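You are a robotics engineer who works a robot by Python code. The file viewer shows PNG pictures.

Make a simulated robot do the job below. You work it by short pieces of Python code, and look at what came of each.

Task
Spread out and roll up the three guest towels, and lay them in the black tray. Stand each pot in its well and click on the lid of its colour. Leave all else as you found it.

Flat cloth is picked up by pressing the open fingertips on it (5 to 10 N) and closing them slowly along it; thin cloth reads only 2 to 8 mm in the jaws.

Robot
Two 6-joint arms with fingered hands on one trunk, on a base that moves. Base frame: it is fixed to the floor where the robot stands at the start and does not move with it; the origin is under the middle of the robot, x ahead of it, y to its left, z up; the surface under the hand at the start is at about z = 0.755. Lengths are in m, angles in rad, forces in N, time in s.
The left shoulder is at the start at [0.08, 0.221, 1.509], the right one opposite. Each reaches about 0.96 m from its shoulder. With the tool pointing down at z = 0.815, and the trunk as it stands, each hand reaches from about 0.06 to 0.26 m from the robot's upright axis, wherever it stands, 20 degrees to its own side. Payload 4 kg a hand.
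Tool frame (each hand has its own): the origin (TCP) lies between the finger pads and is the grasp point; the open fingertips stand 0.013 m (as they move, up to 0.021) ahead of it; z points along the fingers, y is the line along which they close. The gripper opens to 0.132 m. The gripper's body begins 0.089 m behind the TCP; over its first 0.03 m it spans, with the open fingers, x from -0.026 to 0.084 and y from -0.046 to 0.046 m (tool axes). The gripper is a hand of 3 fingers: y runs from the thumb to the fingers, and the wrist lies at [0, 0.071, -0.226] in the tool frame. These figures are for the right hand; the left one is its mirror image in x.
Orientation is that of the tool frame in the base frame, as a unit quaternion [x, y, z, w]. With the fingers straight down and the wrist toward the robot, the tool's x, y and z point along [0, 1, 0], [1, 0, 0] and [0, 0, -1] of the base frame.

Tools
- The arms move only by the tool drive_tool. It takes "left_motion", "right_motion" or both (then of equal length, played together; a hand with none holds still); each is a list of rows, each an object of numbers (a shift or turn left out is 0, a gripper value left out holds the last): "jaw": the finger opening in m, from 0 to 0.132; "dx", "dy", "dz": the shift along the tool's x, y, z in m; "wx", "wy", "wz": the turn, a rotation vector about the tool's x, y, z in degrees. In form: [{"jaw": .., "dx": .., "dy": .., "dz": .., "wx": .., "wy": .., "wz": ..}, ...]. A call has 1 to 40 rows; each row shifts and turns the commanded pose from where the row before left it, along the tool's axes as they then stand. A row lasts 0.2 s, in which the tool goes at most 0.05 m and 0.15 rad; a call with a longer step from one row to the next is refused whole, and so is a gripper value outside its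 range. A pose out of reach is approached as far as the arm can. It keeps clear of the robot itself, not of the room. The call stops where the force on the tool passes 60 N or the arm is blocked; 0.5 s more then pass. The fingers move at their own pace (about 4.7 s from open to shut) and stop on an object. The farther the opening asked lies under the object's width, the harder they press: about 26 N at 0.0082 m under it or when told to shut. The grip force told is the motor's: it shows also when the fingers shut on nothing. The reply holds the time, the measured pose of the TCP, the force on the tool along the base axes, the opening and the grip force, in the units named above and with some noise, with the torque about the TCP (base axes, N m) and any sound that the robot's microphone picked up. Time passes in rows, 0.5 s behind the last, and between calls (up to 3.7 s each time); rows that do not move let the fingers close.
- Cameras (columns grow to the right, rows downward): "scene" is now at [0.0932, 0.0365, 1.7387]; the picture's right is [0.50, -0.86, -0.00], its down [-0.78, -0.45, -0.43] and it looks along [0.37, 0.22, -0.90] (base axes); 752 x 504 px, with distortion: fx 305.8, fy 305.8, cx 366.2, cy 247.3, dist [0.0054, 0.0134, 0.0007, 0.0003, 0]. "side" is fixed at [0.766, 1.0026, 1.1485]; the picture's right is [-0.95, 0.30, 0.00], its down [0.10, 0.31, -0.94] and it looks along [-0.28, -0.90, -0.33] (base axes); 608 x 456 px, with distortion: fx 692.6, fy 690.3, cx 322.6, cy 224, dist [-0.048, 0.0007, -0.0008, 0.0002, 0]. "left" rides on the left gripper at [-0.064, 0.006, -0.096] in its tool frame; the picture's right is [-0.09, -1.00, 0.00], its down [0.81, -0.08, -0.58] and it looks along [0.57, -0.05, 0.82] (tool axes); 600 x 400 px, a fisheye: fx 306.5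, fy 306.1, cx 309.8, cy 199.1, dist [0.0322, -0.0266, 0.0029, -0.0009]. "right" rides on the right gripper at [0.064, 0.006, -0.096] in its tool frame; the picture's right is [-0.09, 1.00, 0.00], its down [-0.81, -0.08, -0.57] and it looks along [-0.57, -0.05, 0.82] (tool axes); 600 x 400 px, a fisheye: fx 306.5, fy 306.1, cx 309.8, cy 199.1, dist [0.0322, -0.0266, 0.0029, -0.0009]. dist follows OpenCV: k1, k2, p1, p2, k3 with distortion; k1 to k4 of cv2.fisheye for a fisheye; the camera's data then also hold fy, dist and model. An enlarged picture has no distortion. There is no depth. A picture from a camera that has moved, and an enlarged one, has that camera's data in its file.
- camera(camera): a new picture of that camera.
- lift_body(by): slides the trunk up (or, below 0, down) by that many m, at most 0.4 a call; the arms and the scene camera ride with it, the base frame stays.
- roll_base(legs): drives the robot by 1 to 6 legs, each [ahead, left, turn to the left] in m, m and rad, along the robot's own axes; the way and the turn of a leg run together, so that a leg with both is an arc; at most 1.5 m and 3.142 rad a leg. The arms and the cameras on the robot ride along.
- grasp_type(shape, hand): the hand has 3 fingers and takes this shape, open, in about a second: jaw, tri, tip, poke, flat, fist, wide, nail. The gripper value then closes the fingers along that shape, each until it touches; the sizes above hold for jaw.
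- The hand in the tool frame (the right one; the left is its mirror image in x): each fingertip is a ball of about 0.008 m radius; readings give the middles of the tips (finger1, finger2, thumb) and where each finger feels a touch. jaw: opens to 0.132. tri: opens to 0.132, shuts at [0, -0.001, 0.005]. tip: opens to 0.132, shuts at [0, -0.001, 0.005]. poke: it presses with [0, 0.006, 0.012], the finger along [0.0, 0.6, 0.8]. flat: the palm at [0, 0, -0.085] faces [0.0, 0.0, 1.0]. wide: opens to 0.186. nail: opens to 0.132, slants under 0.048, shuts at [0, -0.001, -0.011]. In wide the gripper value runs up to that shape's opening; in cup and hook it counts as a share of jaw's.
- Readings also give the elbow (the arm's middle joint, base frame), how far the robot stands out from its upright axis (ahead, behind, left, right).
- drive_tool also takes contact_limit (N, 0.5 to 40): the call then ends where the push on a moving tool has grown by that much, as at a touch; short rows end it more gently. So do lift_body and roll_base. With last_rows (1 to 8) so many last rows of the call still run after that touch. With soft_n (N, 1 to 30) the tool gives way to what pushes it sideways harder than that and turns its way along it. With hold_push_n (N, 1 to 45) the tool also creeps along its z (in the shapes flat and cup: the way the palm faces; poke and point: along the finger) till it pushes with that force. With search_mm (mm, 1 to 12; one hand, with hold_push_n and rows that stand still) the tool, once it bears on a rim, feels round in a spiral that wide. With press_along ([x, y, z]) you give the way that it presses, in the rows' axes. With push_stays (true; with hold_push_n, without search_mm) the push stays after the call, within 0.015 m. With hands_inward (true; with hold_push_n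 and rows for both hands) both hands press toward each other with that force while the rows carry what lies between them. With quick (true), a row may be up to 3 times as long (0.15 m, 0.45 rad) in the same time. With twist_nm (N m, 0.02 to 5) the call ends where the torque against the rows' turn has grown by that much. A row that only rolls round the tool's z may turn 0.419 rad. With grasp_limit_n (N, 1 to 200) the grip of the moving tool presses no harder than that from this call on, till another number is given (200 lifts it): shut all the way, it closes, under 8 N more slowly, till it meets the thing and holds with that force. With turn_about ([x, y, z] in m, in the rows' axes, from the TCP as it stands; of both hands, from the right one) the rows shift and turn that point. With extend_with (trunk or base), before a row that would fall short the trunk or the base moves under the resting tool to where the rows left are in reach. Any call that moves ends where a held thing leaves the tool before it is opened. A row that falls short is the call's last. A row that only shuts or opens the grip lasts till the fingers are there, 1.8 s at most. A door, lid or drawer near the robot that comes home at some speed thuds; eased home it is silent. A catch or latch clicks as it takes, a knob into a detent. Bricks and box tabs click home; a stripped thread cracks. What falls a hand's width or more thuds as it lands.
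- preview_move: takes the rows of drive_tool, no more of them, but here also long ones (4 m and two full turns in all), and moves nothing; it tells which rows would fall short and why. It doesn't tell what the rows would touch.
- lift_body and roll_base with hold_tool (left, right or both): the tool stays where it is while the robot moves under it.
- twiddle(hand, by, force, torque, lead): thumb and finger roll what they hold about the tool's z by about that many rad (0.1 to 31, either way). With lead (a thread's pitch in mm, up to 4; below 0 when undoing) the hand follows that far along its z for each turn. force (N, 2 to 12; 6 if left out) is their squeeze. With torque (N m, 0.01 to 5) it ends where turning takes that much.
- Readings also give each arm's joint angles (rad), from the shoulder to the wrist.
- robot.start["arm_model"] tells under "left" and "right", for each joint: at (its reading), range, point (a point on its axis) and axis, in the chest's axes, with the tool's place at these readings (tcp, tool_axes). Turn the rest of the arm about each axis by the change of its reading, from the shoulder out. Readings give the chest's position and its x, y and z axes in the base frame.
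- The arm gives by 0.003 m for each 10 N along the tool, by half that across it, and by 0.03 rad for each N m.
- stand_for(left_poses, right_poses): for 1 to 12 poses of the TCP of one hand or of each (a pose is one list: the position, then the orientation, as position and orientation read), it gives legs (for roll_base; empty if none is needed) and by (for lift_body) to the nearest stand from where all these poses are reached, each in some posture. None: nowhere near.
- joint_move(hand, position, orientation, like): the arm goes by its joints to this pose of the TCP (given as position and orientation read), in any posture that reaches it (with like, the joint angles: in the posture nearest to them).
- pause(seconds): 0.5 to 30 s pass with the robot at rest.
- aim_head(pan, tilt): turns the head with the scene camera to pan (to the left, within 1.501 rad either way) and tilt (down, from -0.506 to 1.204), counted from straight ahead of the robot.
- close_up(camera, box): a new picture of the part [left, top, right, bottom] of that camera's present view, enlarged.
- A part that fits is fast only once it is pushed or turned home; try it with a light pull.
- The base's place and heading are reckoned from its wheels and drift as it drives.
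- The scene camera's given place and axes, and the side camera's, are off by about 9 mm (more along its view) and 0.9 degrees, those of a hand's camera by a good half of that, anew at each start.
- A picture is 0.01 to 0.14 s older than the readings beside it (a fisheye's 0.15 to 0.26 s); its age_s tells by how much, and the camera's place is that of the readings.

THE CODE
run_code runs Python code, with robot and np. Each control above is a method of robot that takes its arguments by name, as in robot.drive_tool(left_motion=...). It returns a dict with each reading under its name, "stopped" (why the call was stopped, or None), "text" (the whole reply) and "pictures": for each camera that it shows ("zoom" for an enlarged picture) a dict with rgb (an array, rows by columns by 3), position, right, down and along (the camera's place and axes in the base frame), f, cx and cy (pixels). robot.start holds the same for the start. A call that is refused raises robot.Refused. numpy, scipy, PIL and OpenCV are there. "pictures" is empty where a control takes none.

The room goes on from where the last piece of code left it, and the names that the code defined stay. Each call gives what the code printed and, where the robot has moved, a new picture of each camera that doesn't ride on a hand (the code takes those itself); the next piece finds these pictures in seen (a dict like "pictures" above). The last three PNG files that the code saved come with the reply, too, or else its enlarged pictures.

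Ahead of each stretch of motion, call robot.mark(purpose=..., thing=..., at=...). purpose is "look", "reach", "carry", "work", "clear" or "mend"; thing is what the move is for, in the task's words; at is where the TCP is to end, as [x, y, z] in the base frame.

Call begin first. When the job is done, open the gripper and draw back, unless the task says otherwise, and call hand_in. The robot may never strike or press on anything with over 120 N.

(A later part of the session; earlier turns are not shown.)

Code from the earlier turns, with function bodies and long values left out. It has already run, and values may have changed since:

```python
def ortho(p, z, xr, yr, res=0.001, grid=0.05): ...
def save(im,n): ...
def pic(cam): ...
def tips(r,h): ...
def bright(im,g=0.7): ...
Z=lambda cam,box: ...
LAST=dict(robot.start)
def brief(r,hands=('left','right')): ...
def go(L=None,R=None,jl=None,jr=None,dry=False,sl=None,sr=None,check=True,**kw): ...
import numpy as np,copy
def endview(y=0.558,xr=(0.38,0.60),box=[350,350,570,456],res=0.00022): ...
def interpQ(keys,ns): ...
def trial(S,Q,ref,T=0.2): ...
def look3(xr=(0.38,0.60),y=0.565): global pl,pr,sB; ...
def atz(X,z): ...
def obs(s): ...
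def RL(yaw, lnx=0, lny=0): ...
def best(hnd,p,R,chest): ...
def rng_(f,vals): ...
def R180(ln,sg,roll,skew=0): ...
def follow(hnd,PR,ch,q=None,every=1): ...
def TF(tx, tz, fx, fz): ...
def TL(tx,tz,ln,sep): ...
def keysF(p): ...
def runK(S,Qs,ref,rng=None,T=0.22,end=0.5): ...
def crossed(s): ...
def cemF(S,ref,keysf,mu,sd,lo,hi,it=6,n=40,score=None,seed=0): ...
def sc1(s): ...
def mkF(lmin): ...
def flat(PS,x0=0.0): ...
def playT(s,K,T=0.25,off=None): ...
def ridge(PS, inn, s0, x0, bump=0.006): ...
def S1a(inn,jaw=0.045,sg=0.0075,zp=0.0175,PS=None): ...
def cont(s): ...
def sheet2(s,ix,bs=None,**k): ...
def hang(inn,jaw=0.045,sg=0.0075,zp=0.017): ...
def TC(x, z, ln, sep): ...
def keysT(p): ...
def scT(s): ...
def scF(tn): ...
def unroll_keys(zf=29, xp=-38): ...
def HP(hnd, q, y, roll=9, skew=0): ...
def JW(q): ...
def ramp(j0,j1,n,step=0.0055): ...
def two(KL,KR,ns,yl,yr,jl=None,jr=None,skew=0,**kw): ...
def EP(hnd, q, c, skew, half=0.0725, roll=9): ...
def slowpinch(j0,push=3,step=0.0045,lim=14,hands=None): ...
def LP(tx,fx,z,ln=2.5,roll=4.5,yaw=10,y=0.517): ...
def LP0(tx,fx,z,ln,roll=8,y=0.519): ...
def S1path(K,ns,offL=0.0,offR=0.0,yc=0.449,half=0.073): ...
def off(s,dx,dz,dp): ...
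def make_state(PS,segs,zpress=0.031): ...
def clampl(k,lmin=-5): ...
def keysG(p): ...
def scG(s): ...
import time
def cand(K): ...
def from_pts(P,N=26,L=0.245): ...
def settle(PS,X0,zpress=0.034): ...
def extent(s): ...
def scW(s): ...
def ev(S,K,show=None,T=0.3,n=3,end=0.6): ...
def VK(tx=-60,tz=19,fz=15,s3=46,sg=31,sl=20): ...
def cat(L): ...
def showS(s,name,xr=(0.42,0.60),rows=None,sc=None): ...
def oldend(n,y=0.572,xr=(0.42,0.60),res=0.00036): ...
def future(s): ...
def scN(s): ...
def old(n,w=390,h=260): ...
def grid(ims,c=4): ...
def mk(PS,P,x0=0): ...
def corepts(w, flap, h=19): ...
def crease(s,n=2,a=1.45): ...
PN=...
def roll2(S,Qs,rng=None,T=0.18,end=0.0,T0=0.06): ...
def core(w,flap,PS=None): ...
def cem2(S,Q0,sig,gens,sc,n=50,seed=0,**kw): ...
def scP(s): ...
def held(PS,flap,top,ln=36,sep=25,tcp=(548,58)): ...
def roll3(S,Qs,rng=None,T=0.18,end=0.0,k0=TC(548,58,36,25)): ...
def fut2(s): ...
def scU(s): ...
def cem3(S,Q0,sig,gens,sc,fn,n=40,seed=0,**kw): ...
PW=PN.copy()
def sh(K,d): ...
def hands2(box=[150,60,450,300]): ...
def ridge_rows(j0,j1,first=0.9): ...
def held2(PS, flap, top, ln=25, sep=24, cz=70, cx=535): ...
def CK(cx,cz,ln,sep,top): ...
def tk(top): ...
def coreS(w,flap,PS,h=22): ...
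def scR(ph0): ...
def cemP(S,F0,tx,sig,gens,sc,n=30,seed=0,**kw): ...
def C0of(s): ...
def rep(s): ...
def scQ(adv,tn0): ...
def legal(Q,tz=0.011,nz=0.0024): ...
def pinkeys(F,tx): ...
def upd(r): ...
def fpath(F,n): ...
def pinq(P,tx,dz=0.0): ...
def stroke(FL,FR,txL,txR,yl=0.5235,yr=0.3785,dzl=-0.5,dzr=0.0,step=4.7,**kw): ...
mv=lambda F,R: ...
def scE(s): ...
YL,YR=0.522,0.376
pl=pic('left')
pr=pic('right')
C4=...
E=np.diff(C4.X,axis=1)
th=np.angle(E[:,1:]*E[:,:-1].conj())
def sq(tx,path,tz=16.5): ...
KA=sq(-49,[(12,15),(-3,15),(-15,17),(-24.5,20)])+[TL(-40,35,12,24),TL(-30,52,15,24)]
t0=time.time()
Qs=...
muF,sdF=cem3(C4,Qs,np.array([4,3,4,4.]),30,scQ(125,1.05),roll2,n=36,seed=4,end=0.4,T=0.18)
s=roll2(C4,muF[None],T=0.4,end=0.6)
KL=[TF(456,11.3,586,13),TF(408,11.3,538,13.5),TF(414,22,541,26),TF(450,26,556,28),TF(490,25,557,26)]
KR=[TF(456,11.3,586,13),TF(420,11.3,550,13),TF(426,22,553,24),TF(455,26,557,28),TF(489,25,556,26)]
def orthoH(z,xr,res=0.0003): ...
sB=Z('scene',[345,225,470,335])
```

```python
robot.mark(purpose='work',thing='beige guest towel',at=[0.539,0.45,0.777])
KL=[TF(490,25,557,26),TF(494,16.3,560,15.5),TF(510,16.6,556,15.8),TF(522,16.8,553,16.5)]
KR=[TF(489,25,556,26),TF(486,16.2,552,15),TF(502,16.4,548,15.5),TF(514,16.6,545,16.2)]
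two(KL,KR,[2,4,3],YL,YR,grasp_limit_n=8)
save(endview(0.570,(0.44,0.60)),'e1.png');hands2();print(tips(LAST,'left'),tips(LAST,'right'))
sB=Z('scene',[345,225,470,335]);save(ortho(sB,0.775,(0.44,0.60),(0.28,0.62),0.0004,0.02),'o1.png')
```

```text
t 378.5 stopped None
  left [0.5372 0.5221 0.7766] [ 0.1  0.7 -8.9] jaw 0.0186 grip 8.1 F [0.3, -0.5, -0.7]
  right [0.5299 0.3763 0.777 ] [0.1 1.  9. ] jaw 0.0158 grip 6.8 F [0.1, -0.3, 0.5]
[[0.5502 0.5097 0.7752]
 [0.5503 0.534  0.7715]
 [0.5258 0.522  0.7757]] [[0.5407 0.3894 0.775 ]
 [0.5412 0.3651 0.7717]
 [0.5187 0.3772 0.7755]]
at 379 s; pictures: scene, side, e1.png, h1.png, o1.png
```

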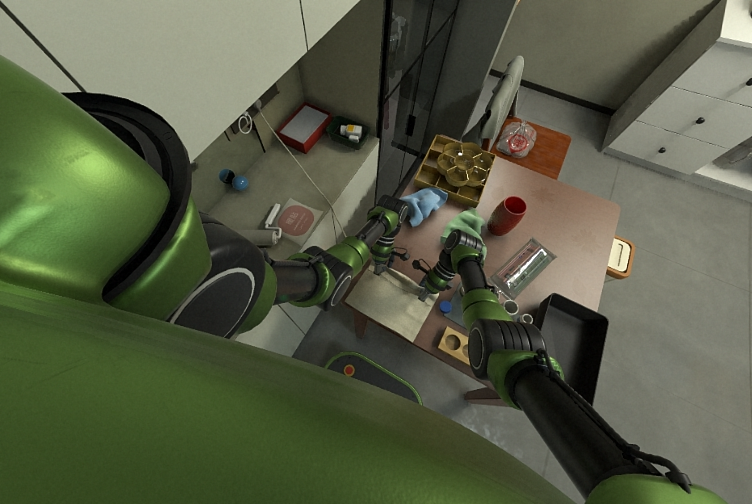

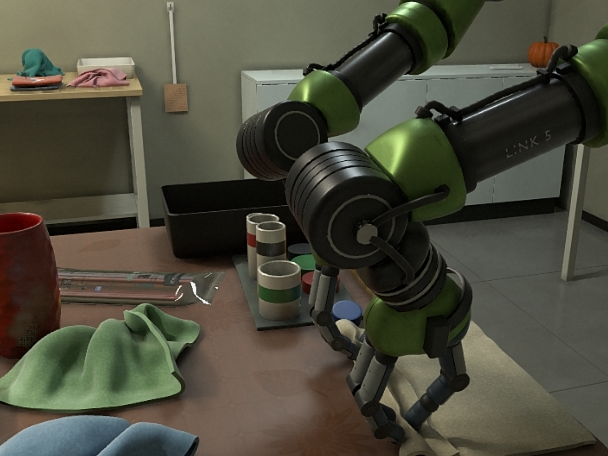

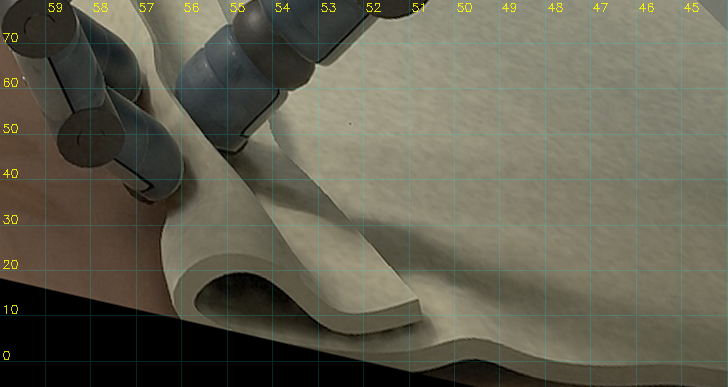

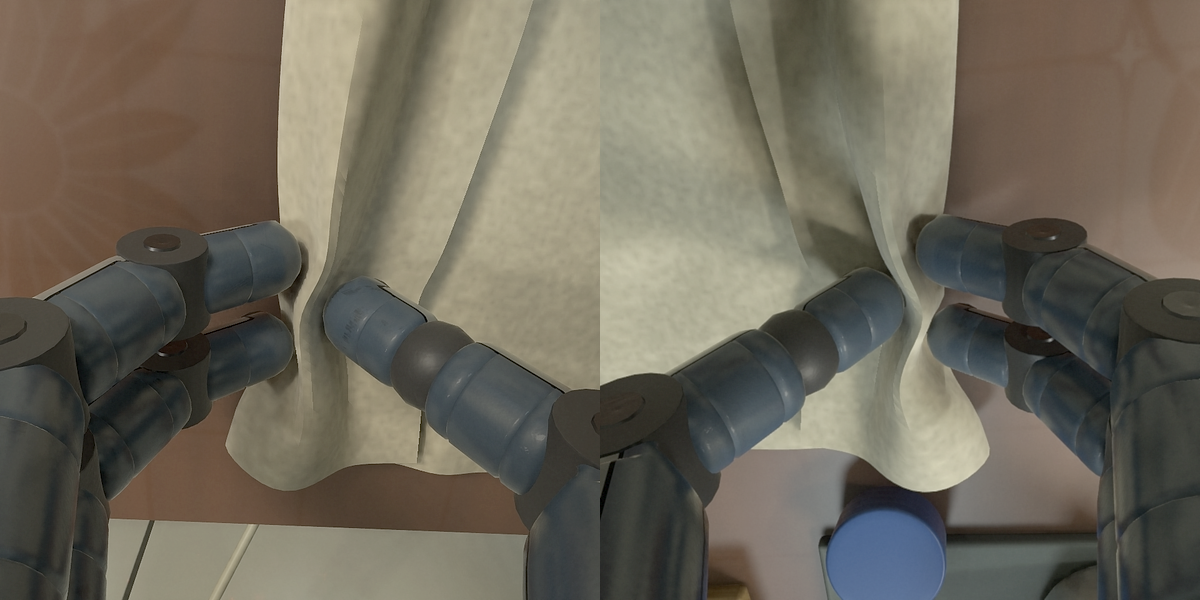

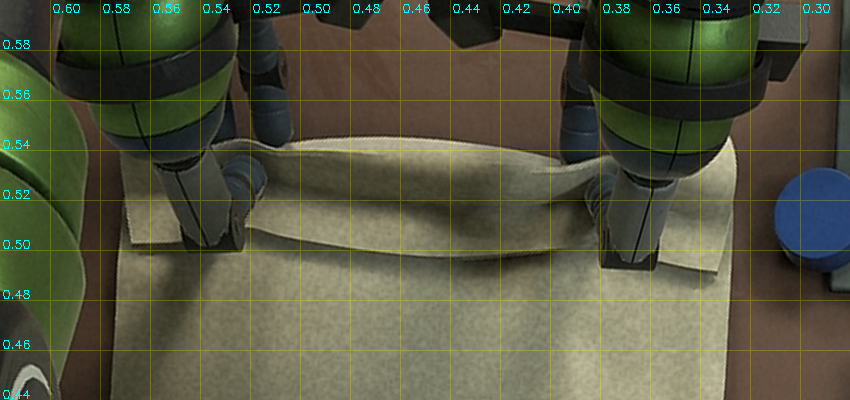

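```python
robot.mark(purpose='work',thing='beige guest towel',at=[0.516,0.45,0.812])
rows=[{'jaw':0.0},{'dz':0.0}]
r=upd(robot.drive_tool(left_motion=rows,right_motion=rows,grasp_limit_n=14));brief(r)
KL=[TC(537,21,0,23),TC(530,42,10,23),TC(519,57,19,23)];KR=[TC(530,21.5,0,23),TC(524,42,10,23),TC(516,56,19,23)]
two(KL,KR,[2,2],YL,YR,jl=0.0,jr=0.0)
save(endview(0.567,(0.44,0.60)),'e1.png');hands2()
sB=Z('scene',[345,225,470,335]);save(ortho(sB,0.76,(0.35,0.56),(0.28,0.62),0.0004,0.02),'o1.png')
```

```text
t 379.7 stopped None
  left [0.5375 0.5221 0.7768] [ 0.1  0.6 -8.8] jaw 0.0096 grip 14.0 F [0.5, -1.0, -0.3]
  right [0.5299 0.3764 0.777 ] [0.1 1.  9. ] jaw 0.0074 grip 13.8 F [0.0, 0.8, 0.9]
t 381.2 stopped None
  left [0.5192 0.5218 0.8126] [  0.1 -18.8  -9.3] jaw 0.0074 grip 14.1 F [0.8, -1.7, -0.4]
  right [0.5158 0.3758 0.8115] [ -0.1 -19.2   9.1] jaw 0.0065 grip 14.4 F [0.0, 0.8, 0.4]
at 382 s; pictures: scene, side, e1.png, h1.png, o1.png
```

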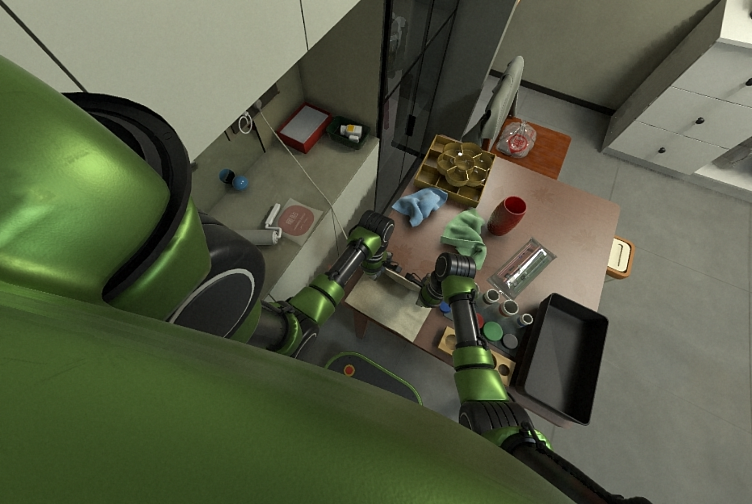

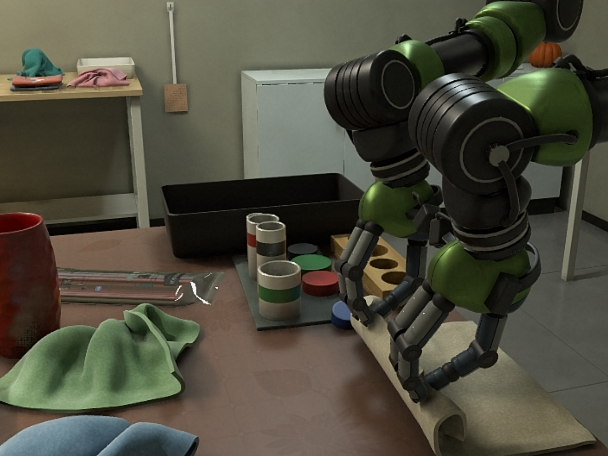

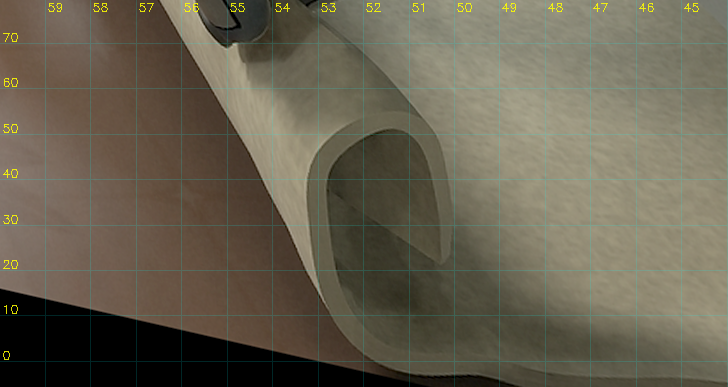

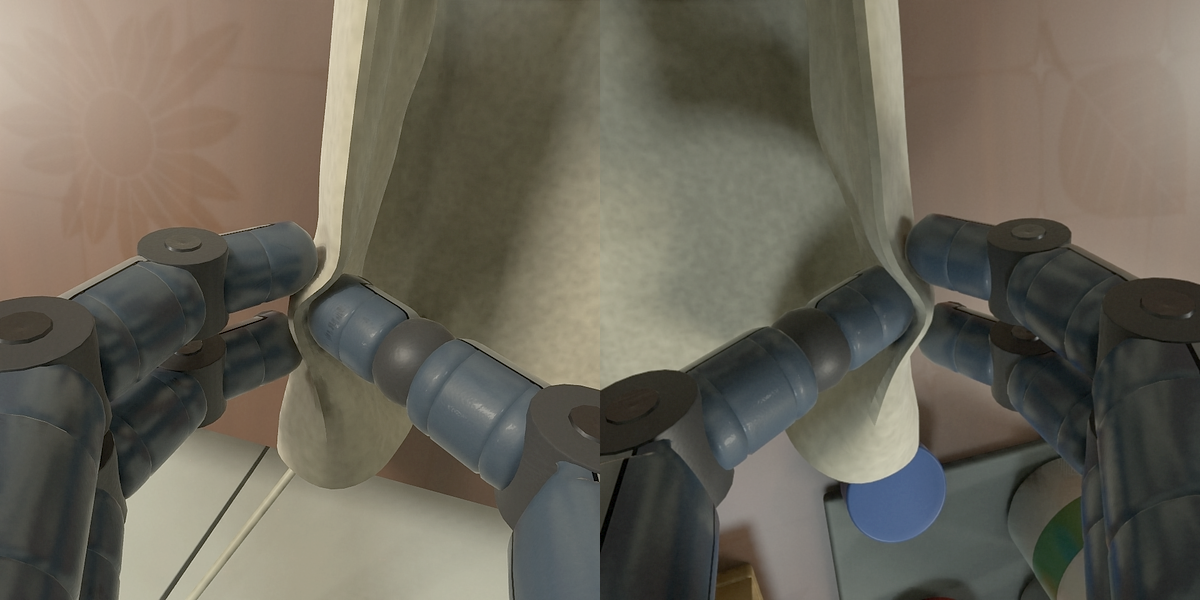

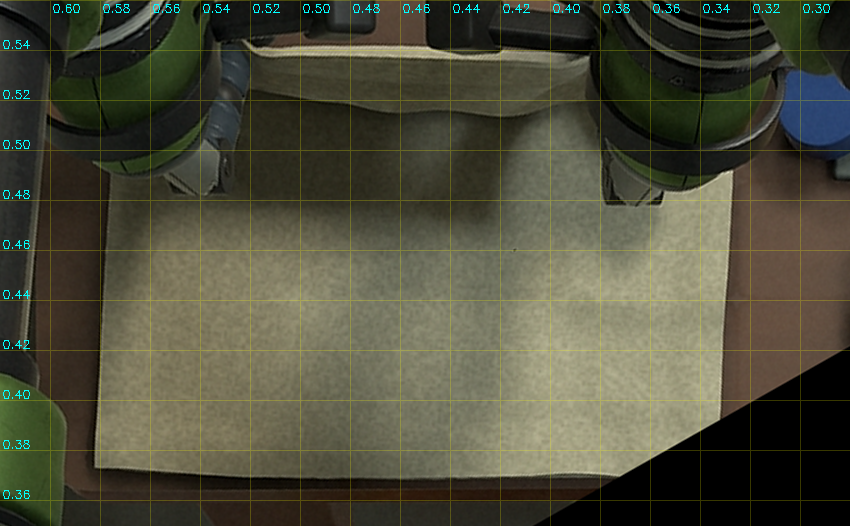

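```python
robot.mark(purpose='work',thing='beige guest towel',at=[0.491,0.45,0.783])
KL=[TC(519,57,19,23),TC(532,52,26,23),TC(528,41.5,25,23),TC(511,37,24,23),TC(498,31.5,30,23),TC(492,27.5,37,23)]
KR=[TC(516,56,19,23),TC(530,51,26,23),TC(526,40.5,25,23),TC(509,36,24,23),TC(496,31,30,23),TC(490,27.5,37,23)]
two(KL,KR,[2,2,2,2,1],YL,YR,jl=0.0,jr=0.0)
save(endview(0.567,(0.44,0.60)),'e1.png');hands2()
sB=Z('scene',[345,225,470,335]);save(ortho(sB,0.77,(0.35,0.56),(0.28,0.62),0.0004,0.02),'o1.png')
```

```text
t 383.9 stopped None
  left [0.4914 0.5219 0.7832] [ -0.1 -37.1  -9. ] jaw 0.0077 grip 13.6 F [1.0, -1.9, 0.4]
  right [0.4893 0.3759 0.7837] [  0.2 -37.1   8.8] jaw 0.0053 grip 14.2 F [-0.7, 1.2, 0.2]
at 384 s; pictures: scene, side, e1.png, h1.png, o1.png
```

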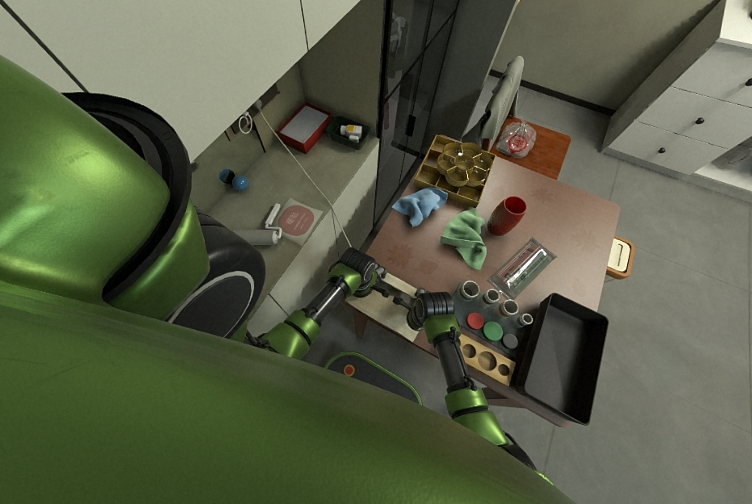

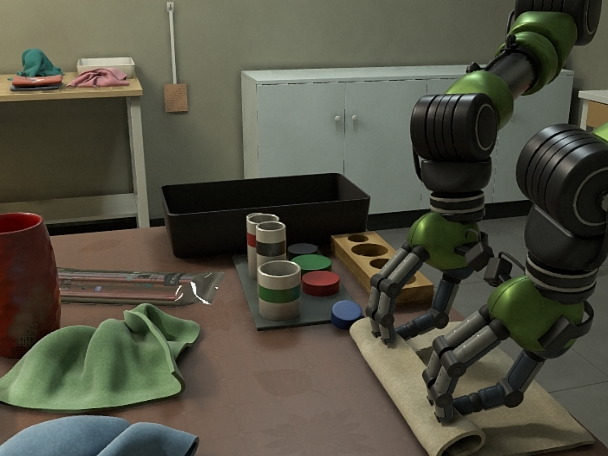

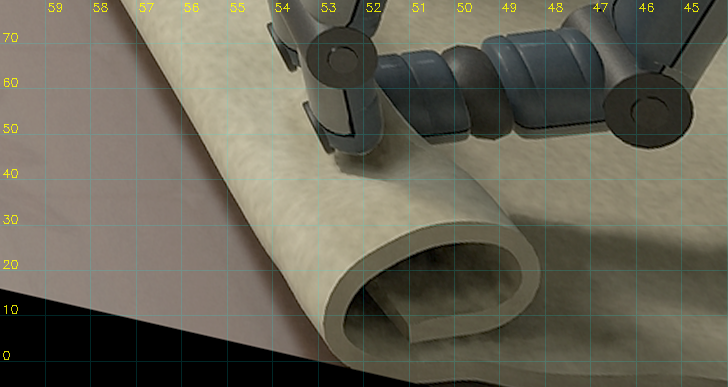

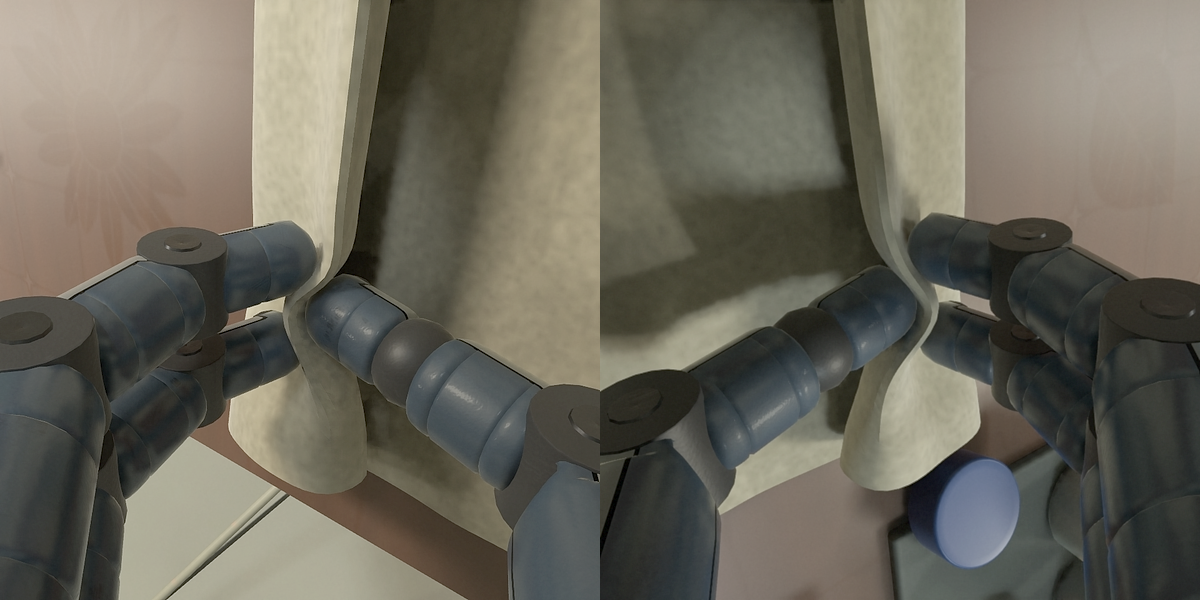

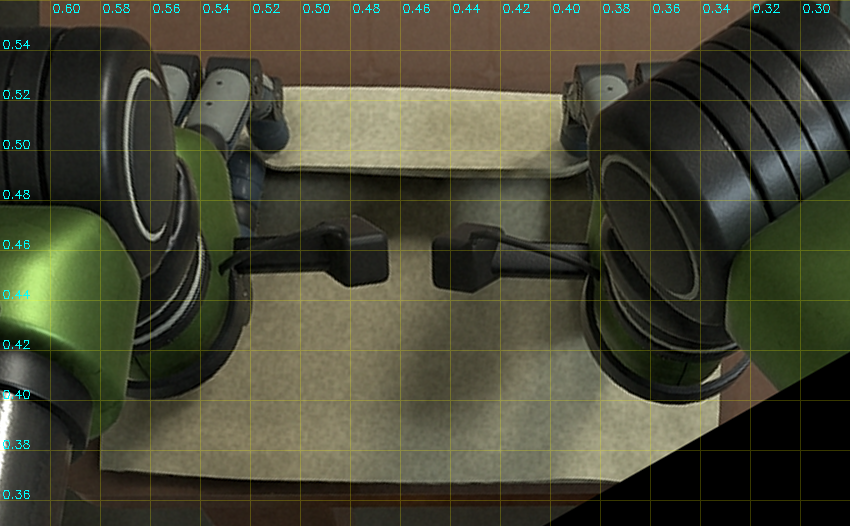

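```python
robot.mark(purpose='work',thing='beige guest towel',at=[0.508,0.45,0.772])
KL=[TC(492,27.5,37,23),TF(471,17.5,499,29),TF(452,17,495,20.5),TF(416,15.5,521,20.5),TF(414,26,526,43),TF(438,26,564,41),TF(444,16,573,22),TF(444,11.4,573,13)]
KR=[TC(490,27.5,37,23)]+sh(KL[1:],-2)
two(KL,KR,[2,3,12,2,3,2,1],YL,YR,grasp_limit_n=8)
look3((0.42,0.60),0.570)
```

```text
t 390.0 stopped None
  left [0.5092 0.5227 0.7725] [-0.1 -0.7 -9. ] jaw 0.1135 grip 0.0 F [1.0, -0.1, -0.4]
  right [0.5066 0.3758 0.7723] [ 0.  -1.   9.3] jaw 0.1113 grip 0.0 F [0.4, 0.0, 0.8]
at 390 s; pictures: scene, side, e1.png, h1.png, o1.png
```

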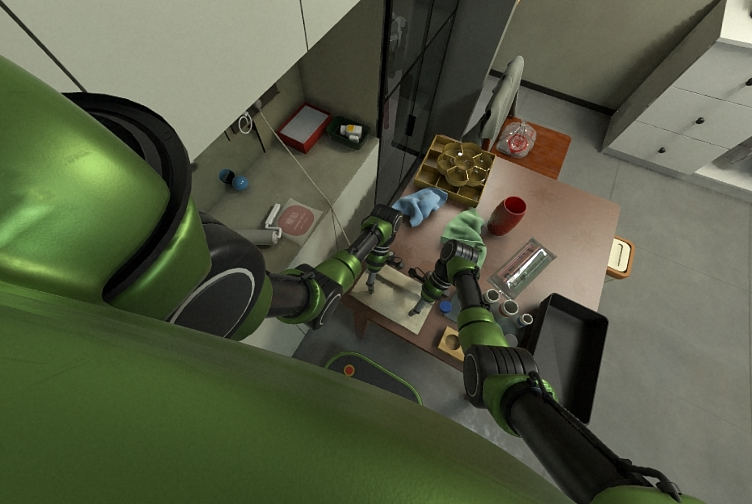

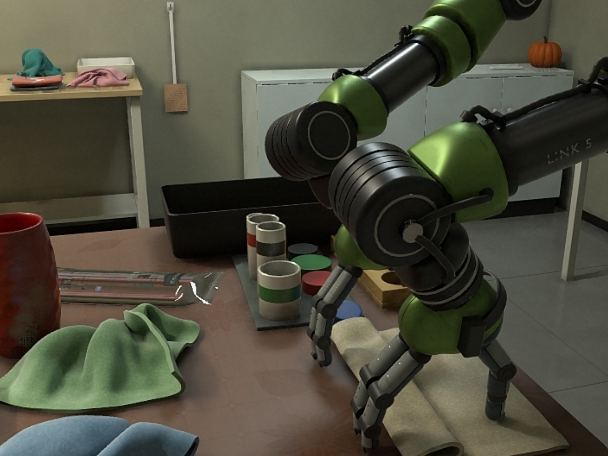

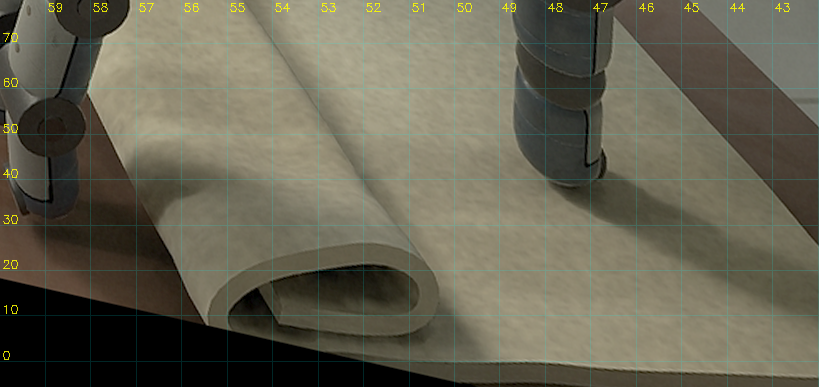

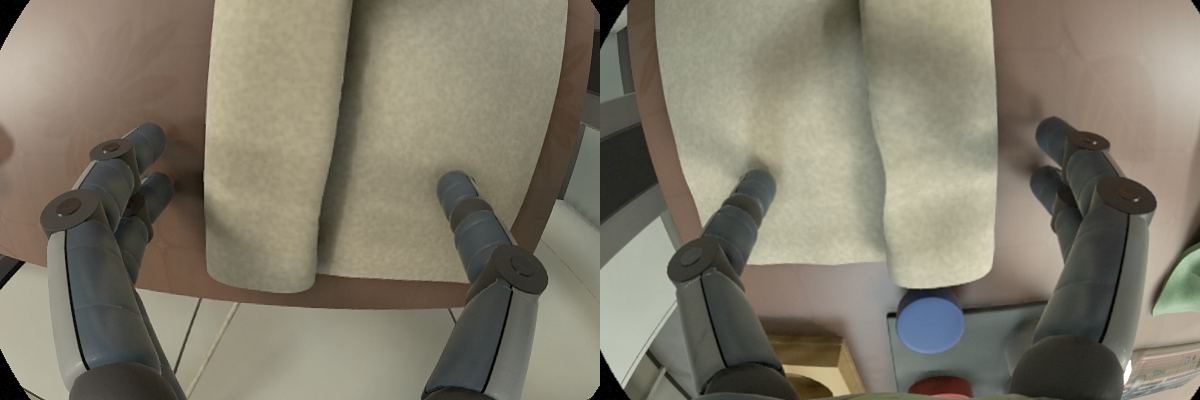

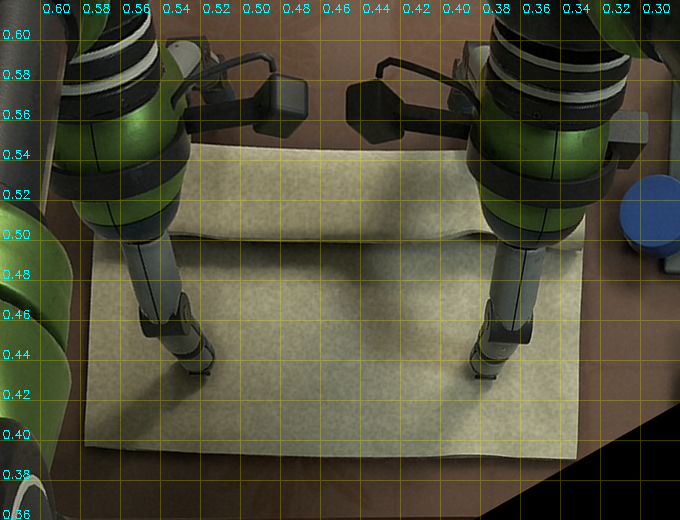

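```python
robot.mark(purpose='work',thing='beige guest towel',at=[0.458,0.45,0.783])
FS1=[(4,11.8),(-5,13.5),(-15,21),(-25,27.5),(-39,31),(-53,33.5),(-68,33),(-75,32)]
stroke([(573,13)]+mv(FS1,551),[(571,13)]+mv(FS1,548),443,441,yl=YL,yr=YR,dzl=-0.5,dzr=-0.3)
look3((0.40,0.58),0.571);print(tips(LAST,'left'),tips(LAST,'right'))
```

```text
t 393.3 stopped stopped in row 15 (right hand): the held thing left the tool; the commanded pose is now the measured one
  left [0.4723 0.5214 0.7823] [  0.  -17.5  -8.9] jaw 0.0409 grip 0.1 F [1.5, -0.3, -0.2]
  right [0.4705 0.3759 0.7828] [  0.2 -17.5   8.6] jaw 0.0443 grip 0.0 F [0.4, 0.1, 0.8]
[[0.4997 0.5089 0.789 ]
 [0.5006 0.5329 0.7856]
 [0.4492 0.5208 0.772 ]] [[0.5004 0.3892 0.7892]
 [0.5021 0.3649 0.785 ]
 [0.4422 0.3766 0.7701]]
at 394 s; pictures: scene, side, e1.png, h1.png, o1.png
```

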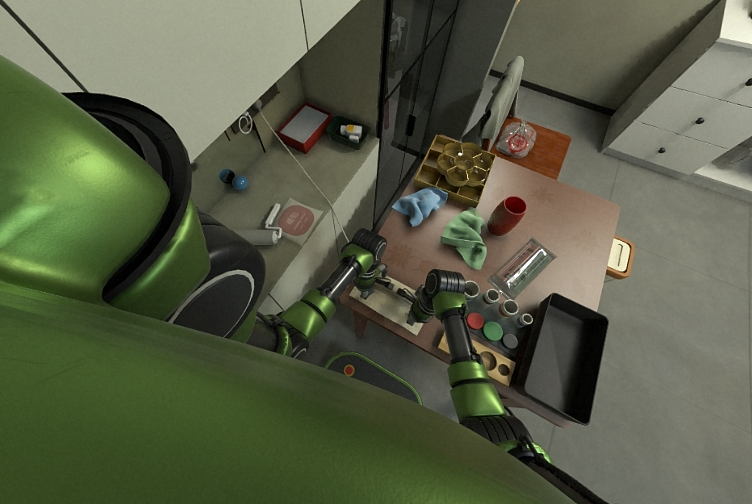

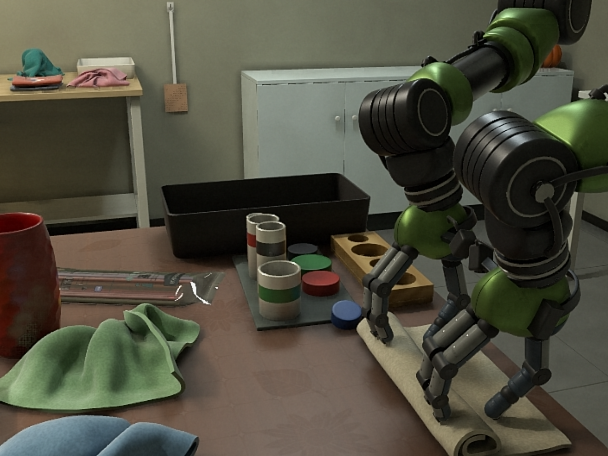

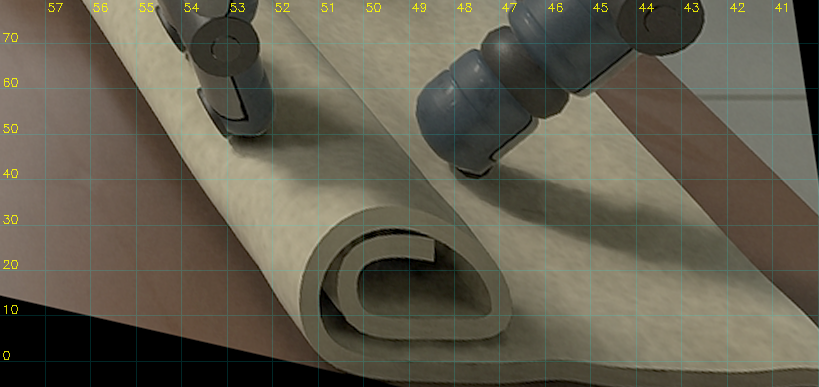

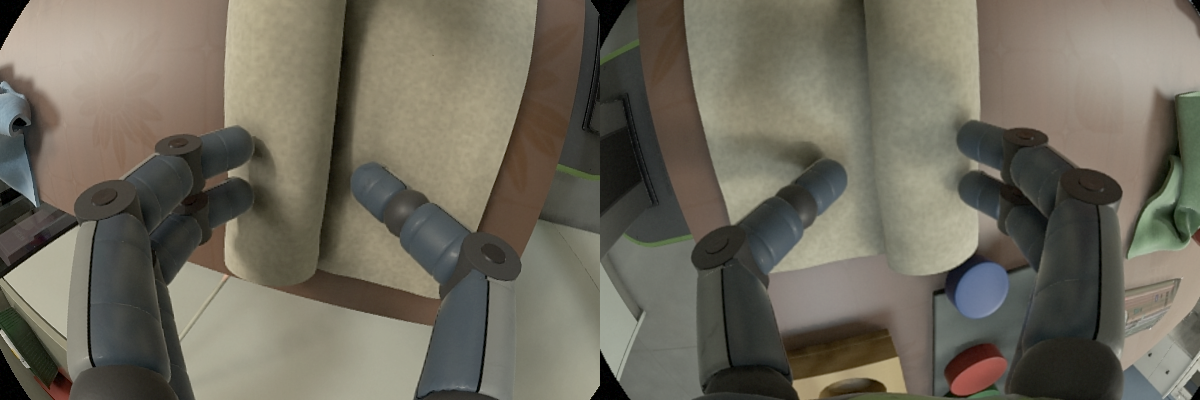

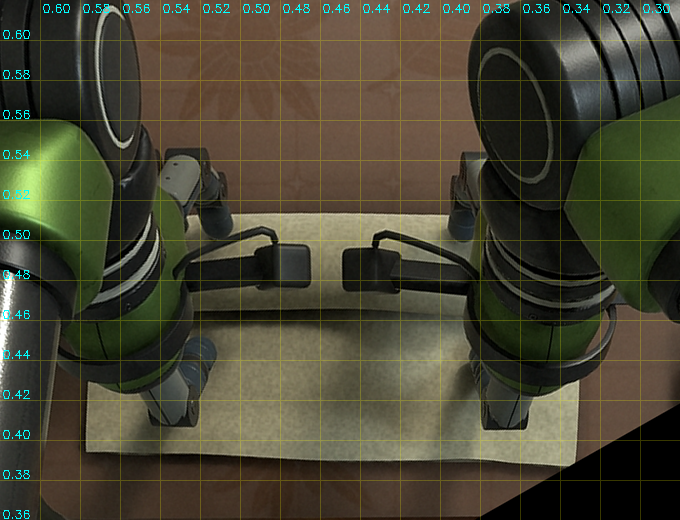

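```python
import re
def gor(L,R,jl,jr,**kw):
    # as go, but goes on after the false alarm that a touched cloth can set off
    for k in range(3):
        r=go(L,R,jl,jr,**kw);m=re.search(r'row (\d+).*held thing left',r.get('stopped') or '')
        if not m:return r
        i=int(m.group(1));n=len(L if L is not None else R)
        if i>=n:return r
        cut=lambda a:a[i:] if isinstance(a,(list,tuple,np.ndarray)) else a
        L,R,jl,jr=cut(L),cut(R),cut(jl),cut(jr)
    return r
def twoR(KL,KR,ns,yl,yr,**kw):
    QL=interpQ(KL,ns);QR=interpQ(KR,ns)
    return gor([HP('left',q,yl) for q in QL],[HP('right',q,yr) for q in QR],[JW(q) for q in QL],[JW(q) for q in QR],**kw)
def stroke(FL,FR,txL,txR,yl,yr,dzl=-0.3,dzr=-0.1,step=4.7,**kw):
    n=int(np.ceil(max(FL[0][0]-FL[-1][0],FR[0][0]-FR[-1][0])/step));QL=pinq(fpath(FL,n),txL,dzl);QR=pinq(fpath(FR,n),txR,dzr)
    return gor([HP('left',q,yl) for q in QL],[HP('right',q,yr) for q in QR],[JW(q) for q in QL],[JW(q) for q in QR],**kw)
robot.mark(purpose='work',thing='beige guest towel',at=[0.5,0.45,0.775])
KL=[TF(447,15,500,32),TF(443,14.5,483,32),TF(438,18,482,24.5),TF(428,17,518,24.5),TF(428,28,524,48),TF(440,26,554,44),TF(444,17,561,24)]
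KR=[TF(442,14.5,501,32),TF(441,14.5,482,32),TF(437,18,481,24.5),TF(427,17,517,24.5),TF(426,28,523,48),TF(437,26,553,44),TF(440,17,560,24)]
twoR(KL,KR,[4,2,9,2,3,2],YL,YR)
look3((0.42,0.60),0.571)
```

```text
t 398.7 stopped None
  left [0.5022 0.5225 0.7805] [ 0.2 -3.4 -9.1] jaw 0.1004 grip 0.1 F [0.5, -0.7, -0.1]
  right [0.5002 0.3759 0.7805] [-0.1 -3.2  8.9] jaw 0.1032 grip 0.0 F [0.2, 0.2, 0.6]
at 399 s; pictures: scene, side, e1.png, h1.png, o1.png
```

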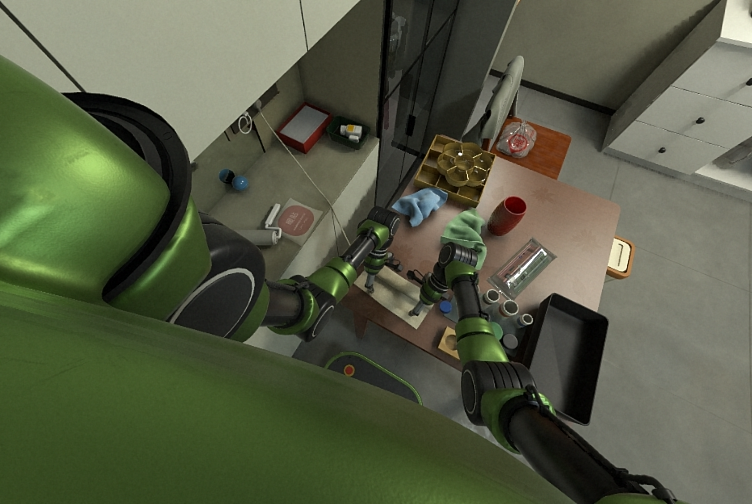

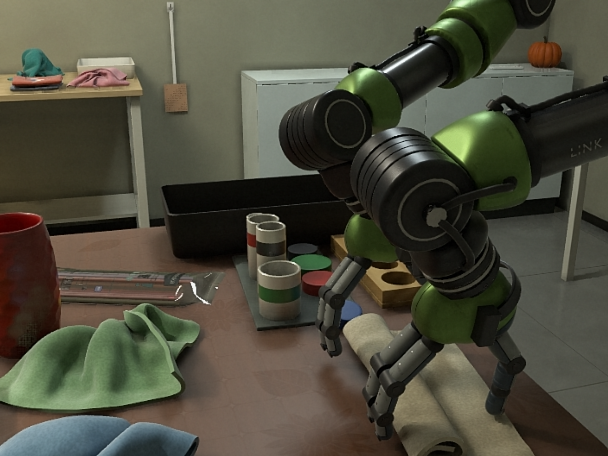

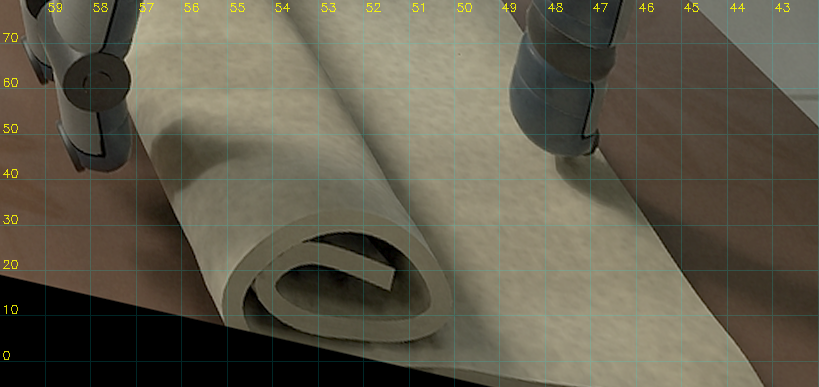

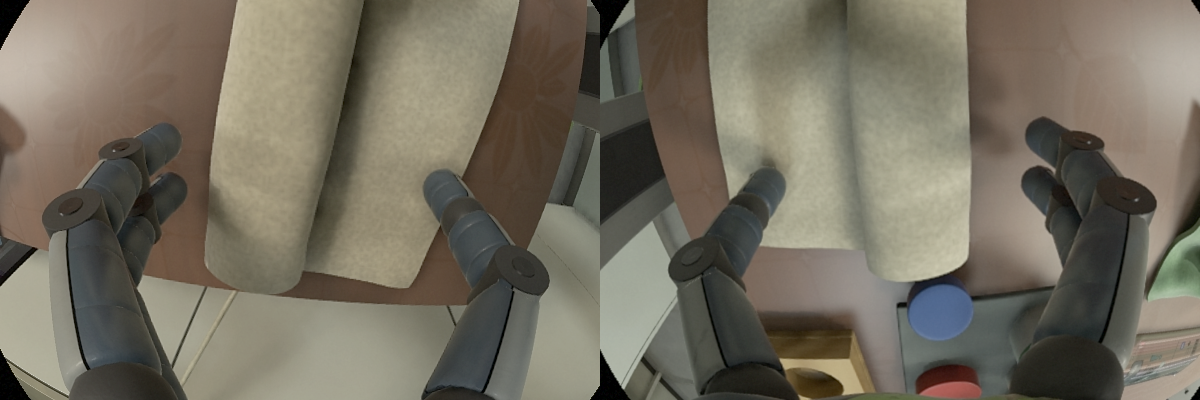

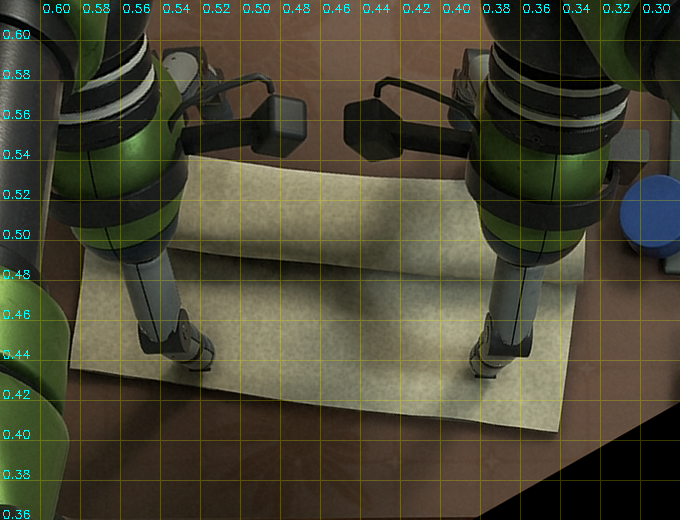

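```python
robot.mark(purpose='work',thing='beige guest towel',at=[0.46,0.45,0.785])
KL=[TF(444,17,561,24),TF(442,11.0,560,12.5)];KR=[TF(440,17,560,24),TF(425,11.1,548,12.5)]
twoR(KL,KR,[2],YL,YR+0.002)
FS2=[(4,12),(-5,14.5),(-15,23),(-25,31),(-39,35.5),(-50,36)]
stroke([(560,12.5)]+mv(FS2,544),[(548,12.5)]+mv(FS2[:-1]+[(-53,36)],532),442,425,YL,YR+0.002,dzl=0.0,dzr=0.1)
look3((0.40,0.58),0.575);print(tips(LAST,'left'),tips(LAST,'right'))
```

```text
t 399.7 stopped None
  left [0.5011 0.522  0.7724] [-0.4 -0.8 -9. ] jaw 0.1017 grip 0.1 F [1.2, -0.9, 0.7]
  right [0.4859 0.3781 0.7725] [-0.1 -0.6  9.1] jaw 0.1066 grip 0.1 F [0.9, 0.0, 1.3]
t 403.3 stopped stopped in row 15 (left hand): the held thing left the tool; the commanded pose is now the measured one
  left [0.4657 0.5214 0.7846] [  0.2 -23.2  -9. ] jaw 0.0387 grip 0.1 F [1.2, -1.3, 0.1]
  right [0.4501 0.3777 0.7843] [ -0.1 -22.6   9.2] jaw 0.0391 grip 0.1 F [0.0, -0.1, 0.1]
[[0.492  0.5083 0.7923]
 [0.4928 0.5331 0.7891]
 [0.4415 0.5211 0.7702]] [[0.4751 0.3901 0.7924]
 [0.4759 0.3663 0.7888]
 [0.4272 0.3782 0.7715]]
at 403 s; pictures: scene, side, e1.png, h1.png, o1.png
```

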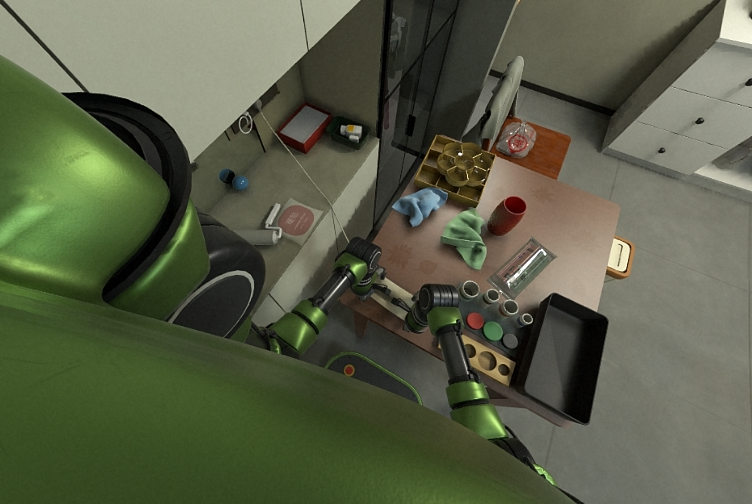

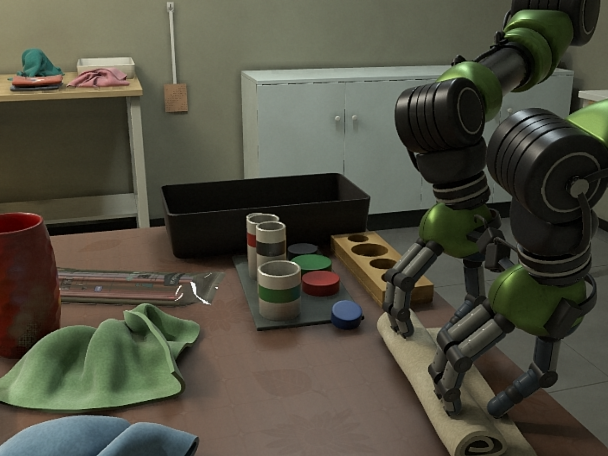

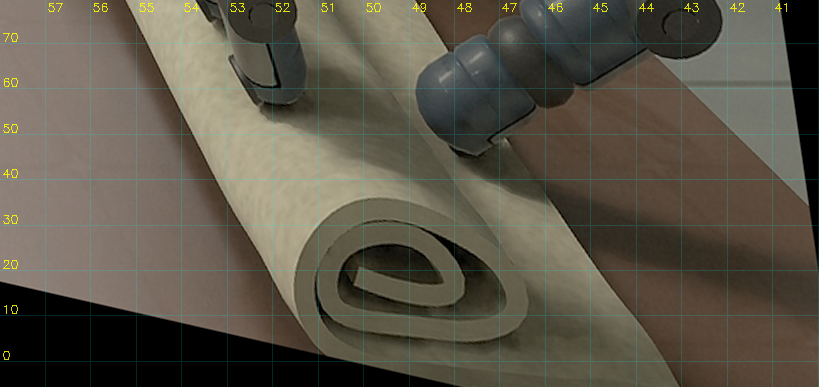

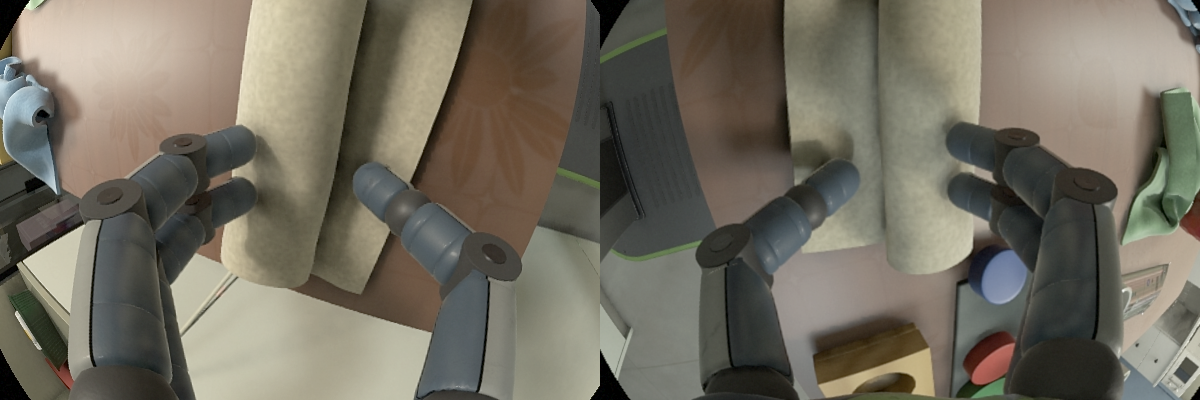

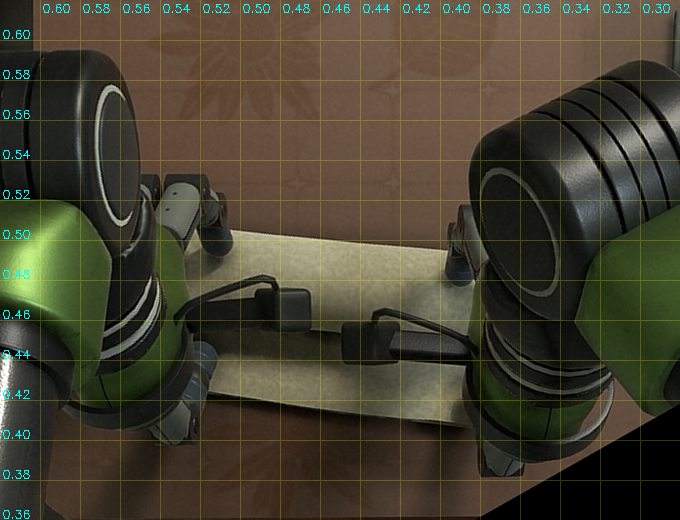

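```python
robot.mark(purpose='reach',thing='beige guest towel',at=[0.47,0.452,0.773])
def HPq(h,q):return HP(h,q[:4],q[4],q[5],q[6])
def keys7(h,K,ns):
    Q=interpQ(K,ns);return [HPq(h,q) for q in Q],[JW(q) for q in Q]
L,jl=keys7('left',[TF(442,14.7,492.5,35.2)+(0.5215,9,0),TF(440,18,491,39)+(0.5245,45,0),TF(440,18,491,39)+(0.5245,45,0)],[5,7])
R,jr=keys7('right',[TF(427,16,475.5,35)+(0.378,9,0),TF(424,18,476,35)+(0.378,9,0),TF(419,35,484,56)+(0.39,10,-2),TF(424,31,508,53)+(0.44,12,-5),TF(426,18,514,28)+(0.452,12,-5.5),TF(426,11.6,514,14.3)+(0.452,12,-5.5)],[2,2,4,2,2])
go(L,R,None,jr,dry=True)
```

```text
left margin,row,joint (np.float64(0.22), 12, 4) max step 0.18 end q [ 0.32 -0.01  1.2   0.42 -1.79 -0.78]
right margin,row,joint (np.float64(0.36), 4, 4) max step 0.13 end q [-0.6   0.33  0.85  0.55 -1.63  0.52]
13 rows; every row is in reach
left fingertips at the last pose, as now bent (base frame): [[0.488, 0.512, 0.803], [0.494, 0.529, 0.788], [0.438, 0.522, 0.774]]
right fingertips at the last pose, as now bent (base frame): [[0.501, 0.462, 0.771], [0.497, 0.439, 0.766], [0.442, 0.456, 0.768]]
at 403 s; pictures: scene, side
```

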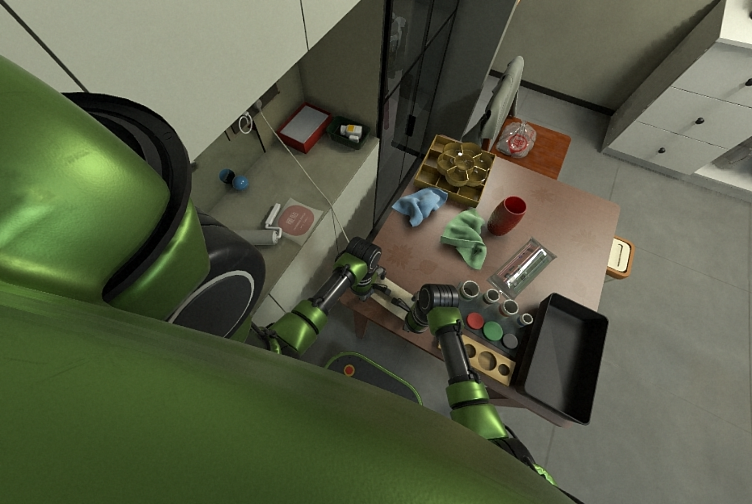

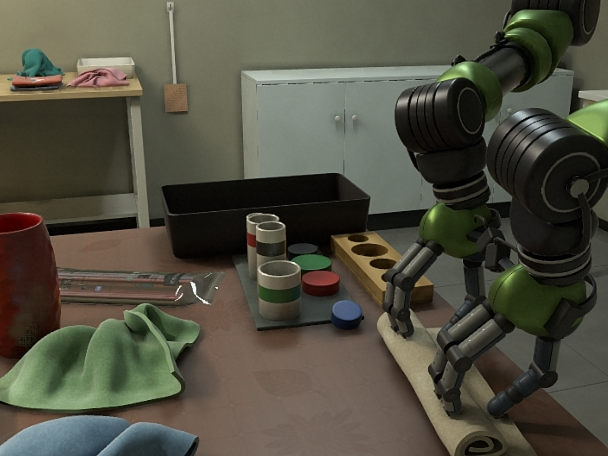

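```python
go(L,R,None,jr)
save(endview(0.577,(0.39,0.57)),'e1.png');save(bright(pic('right')['rgb']),'h1.png');print(tips(LAST,'left'),tips(LAST,'right'))
```

```text
t 407.4 stopped None
  left [0.464  0.5251 0.7883] [  0.1 -22.2 -44.9] jaw 0.04 grip 0.1 F [0.8, -1.6, -3.3]
  right [0.4704 0.4521 0.7727] [-5.6 -1.7 12.1] jaw 0.071 grip 0.1 F [0.3, 1.0, 2.3]
[[0.4879 0.513  0.8037]
 [0.495  0.5305 0.7877]
 [0.4379 0.5223 0.7748]] [[0.5147 0.4611 0.7713]
 [0.5121 0.4373 0.7672]
 [0.4262 0.4574 0.7674]]
at 407 s; pictures: scene, side, e1.png, h1.png
```

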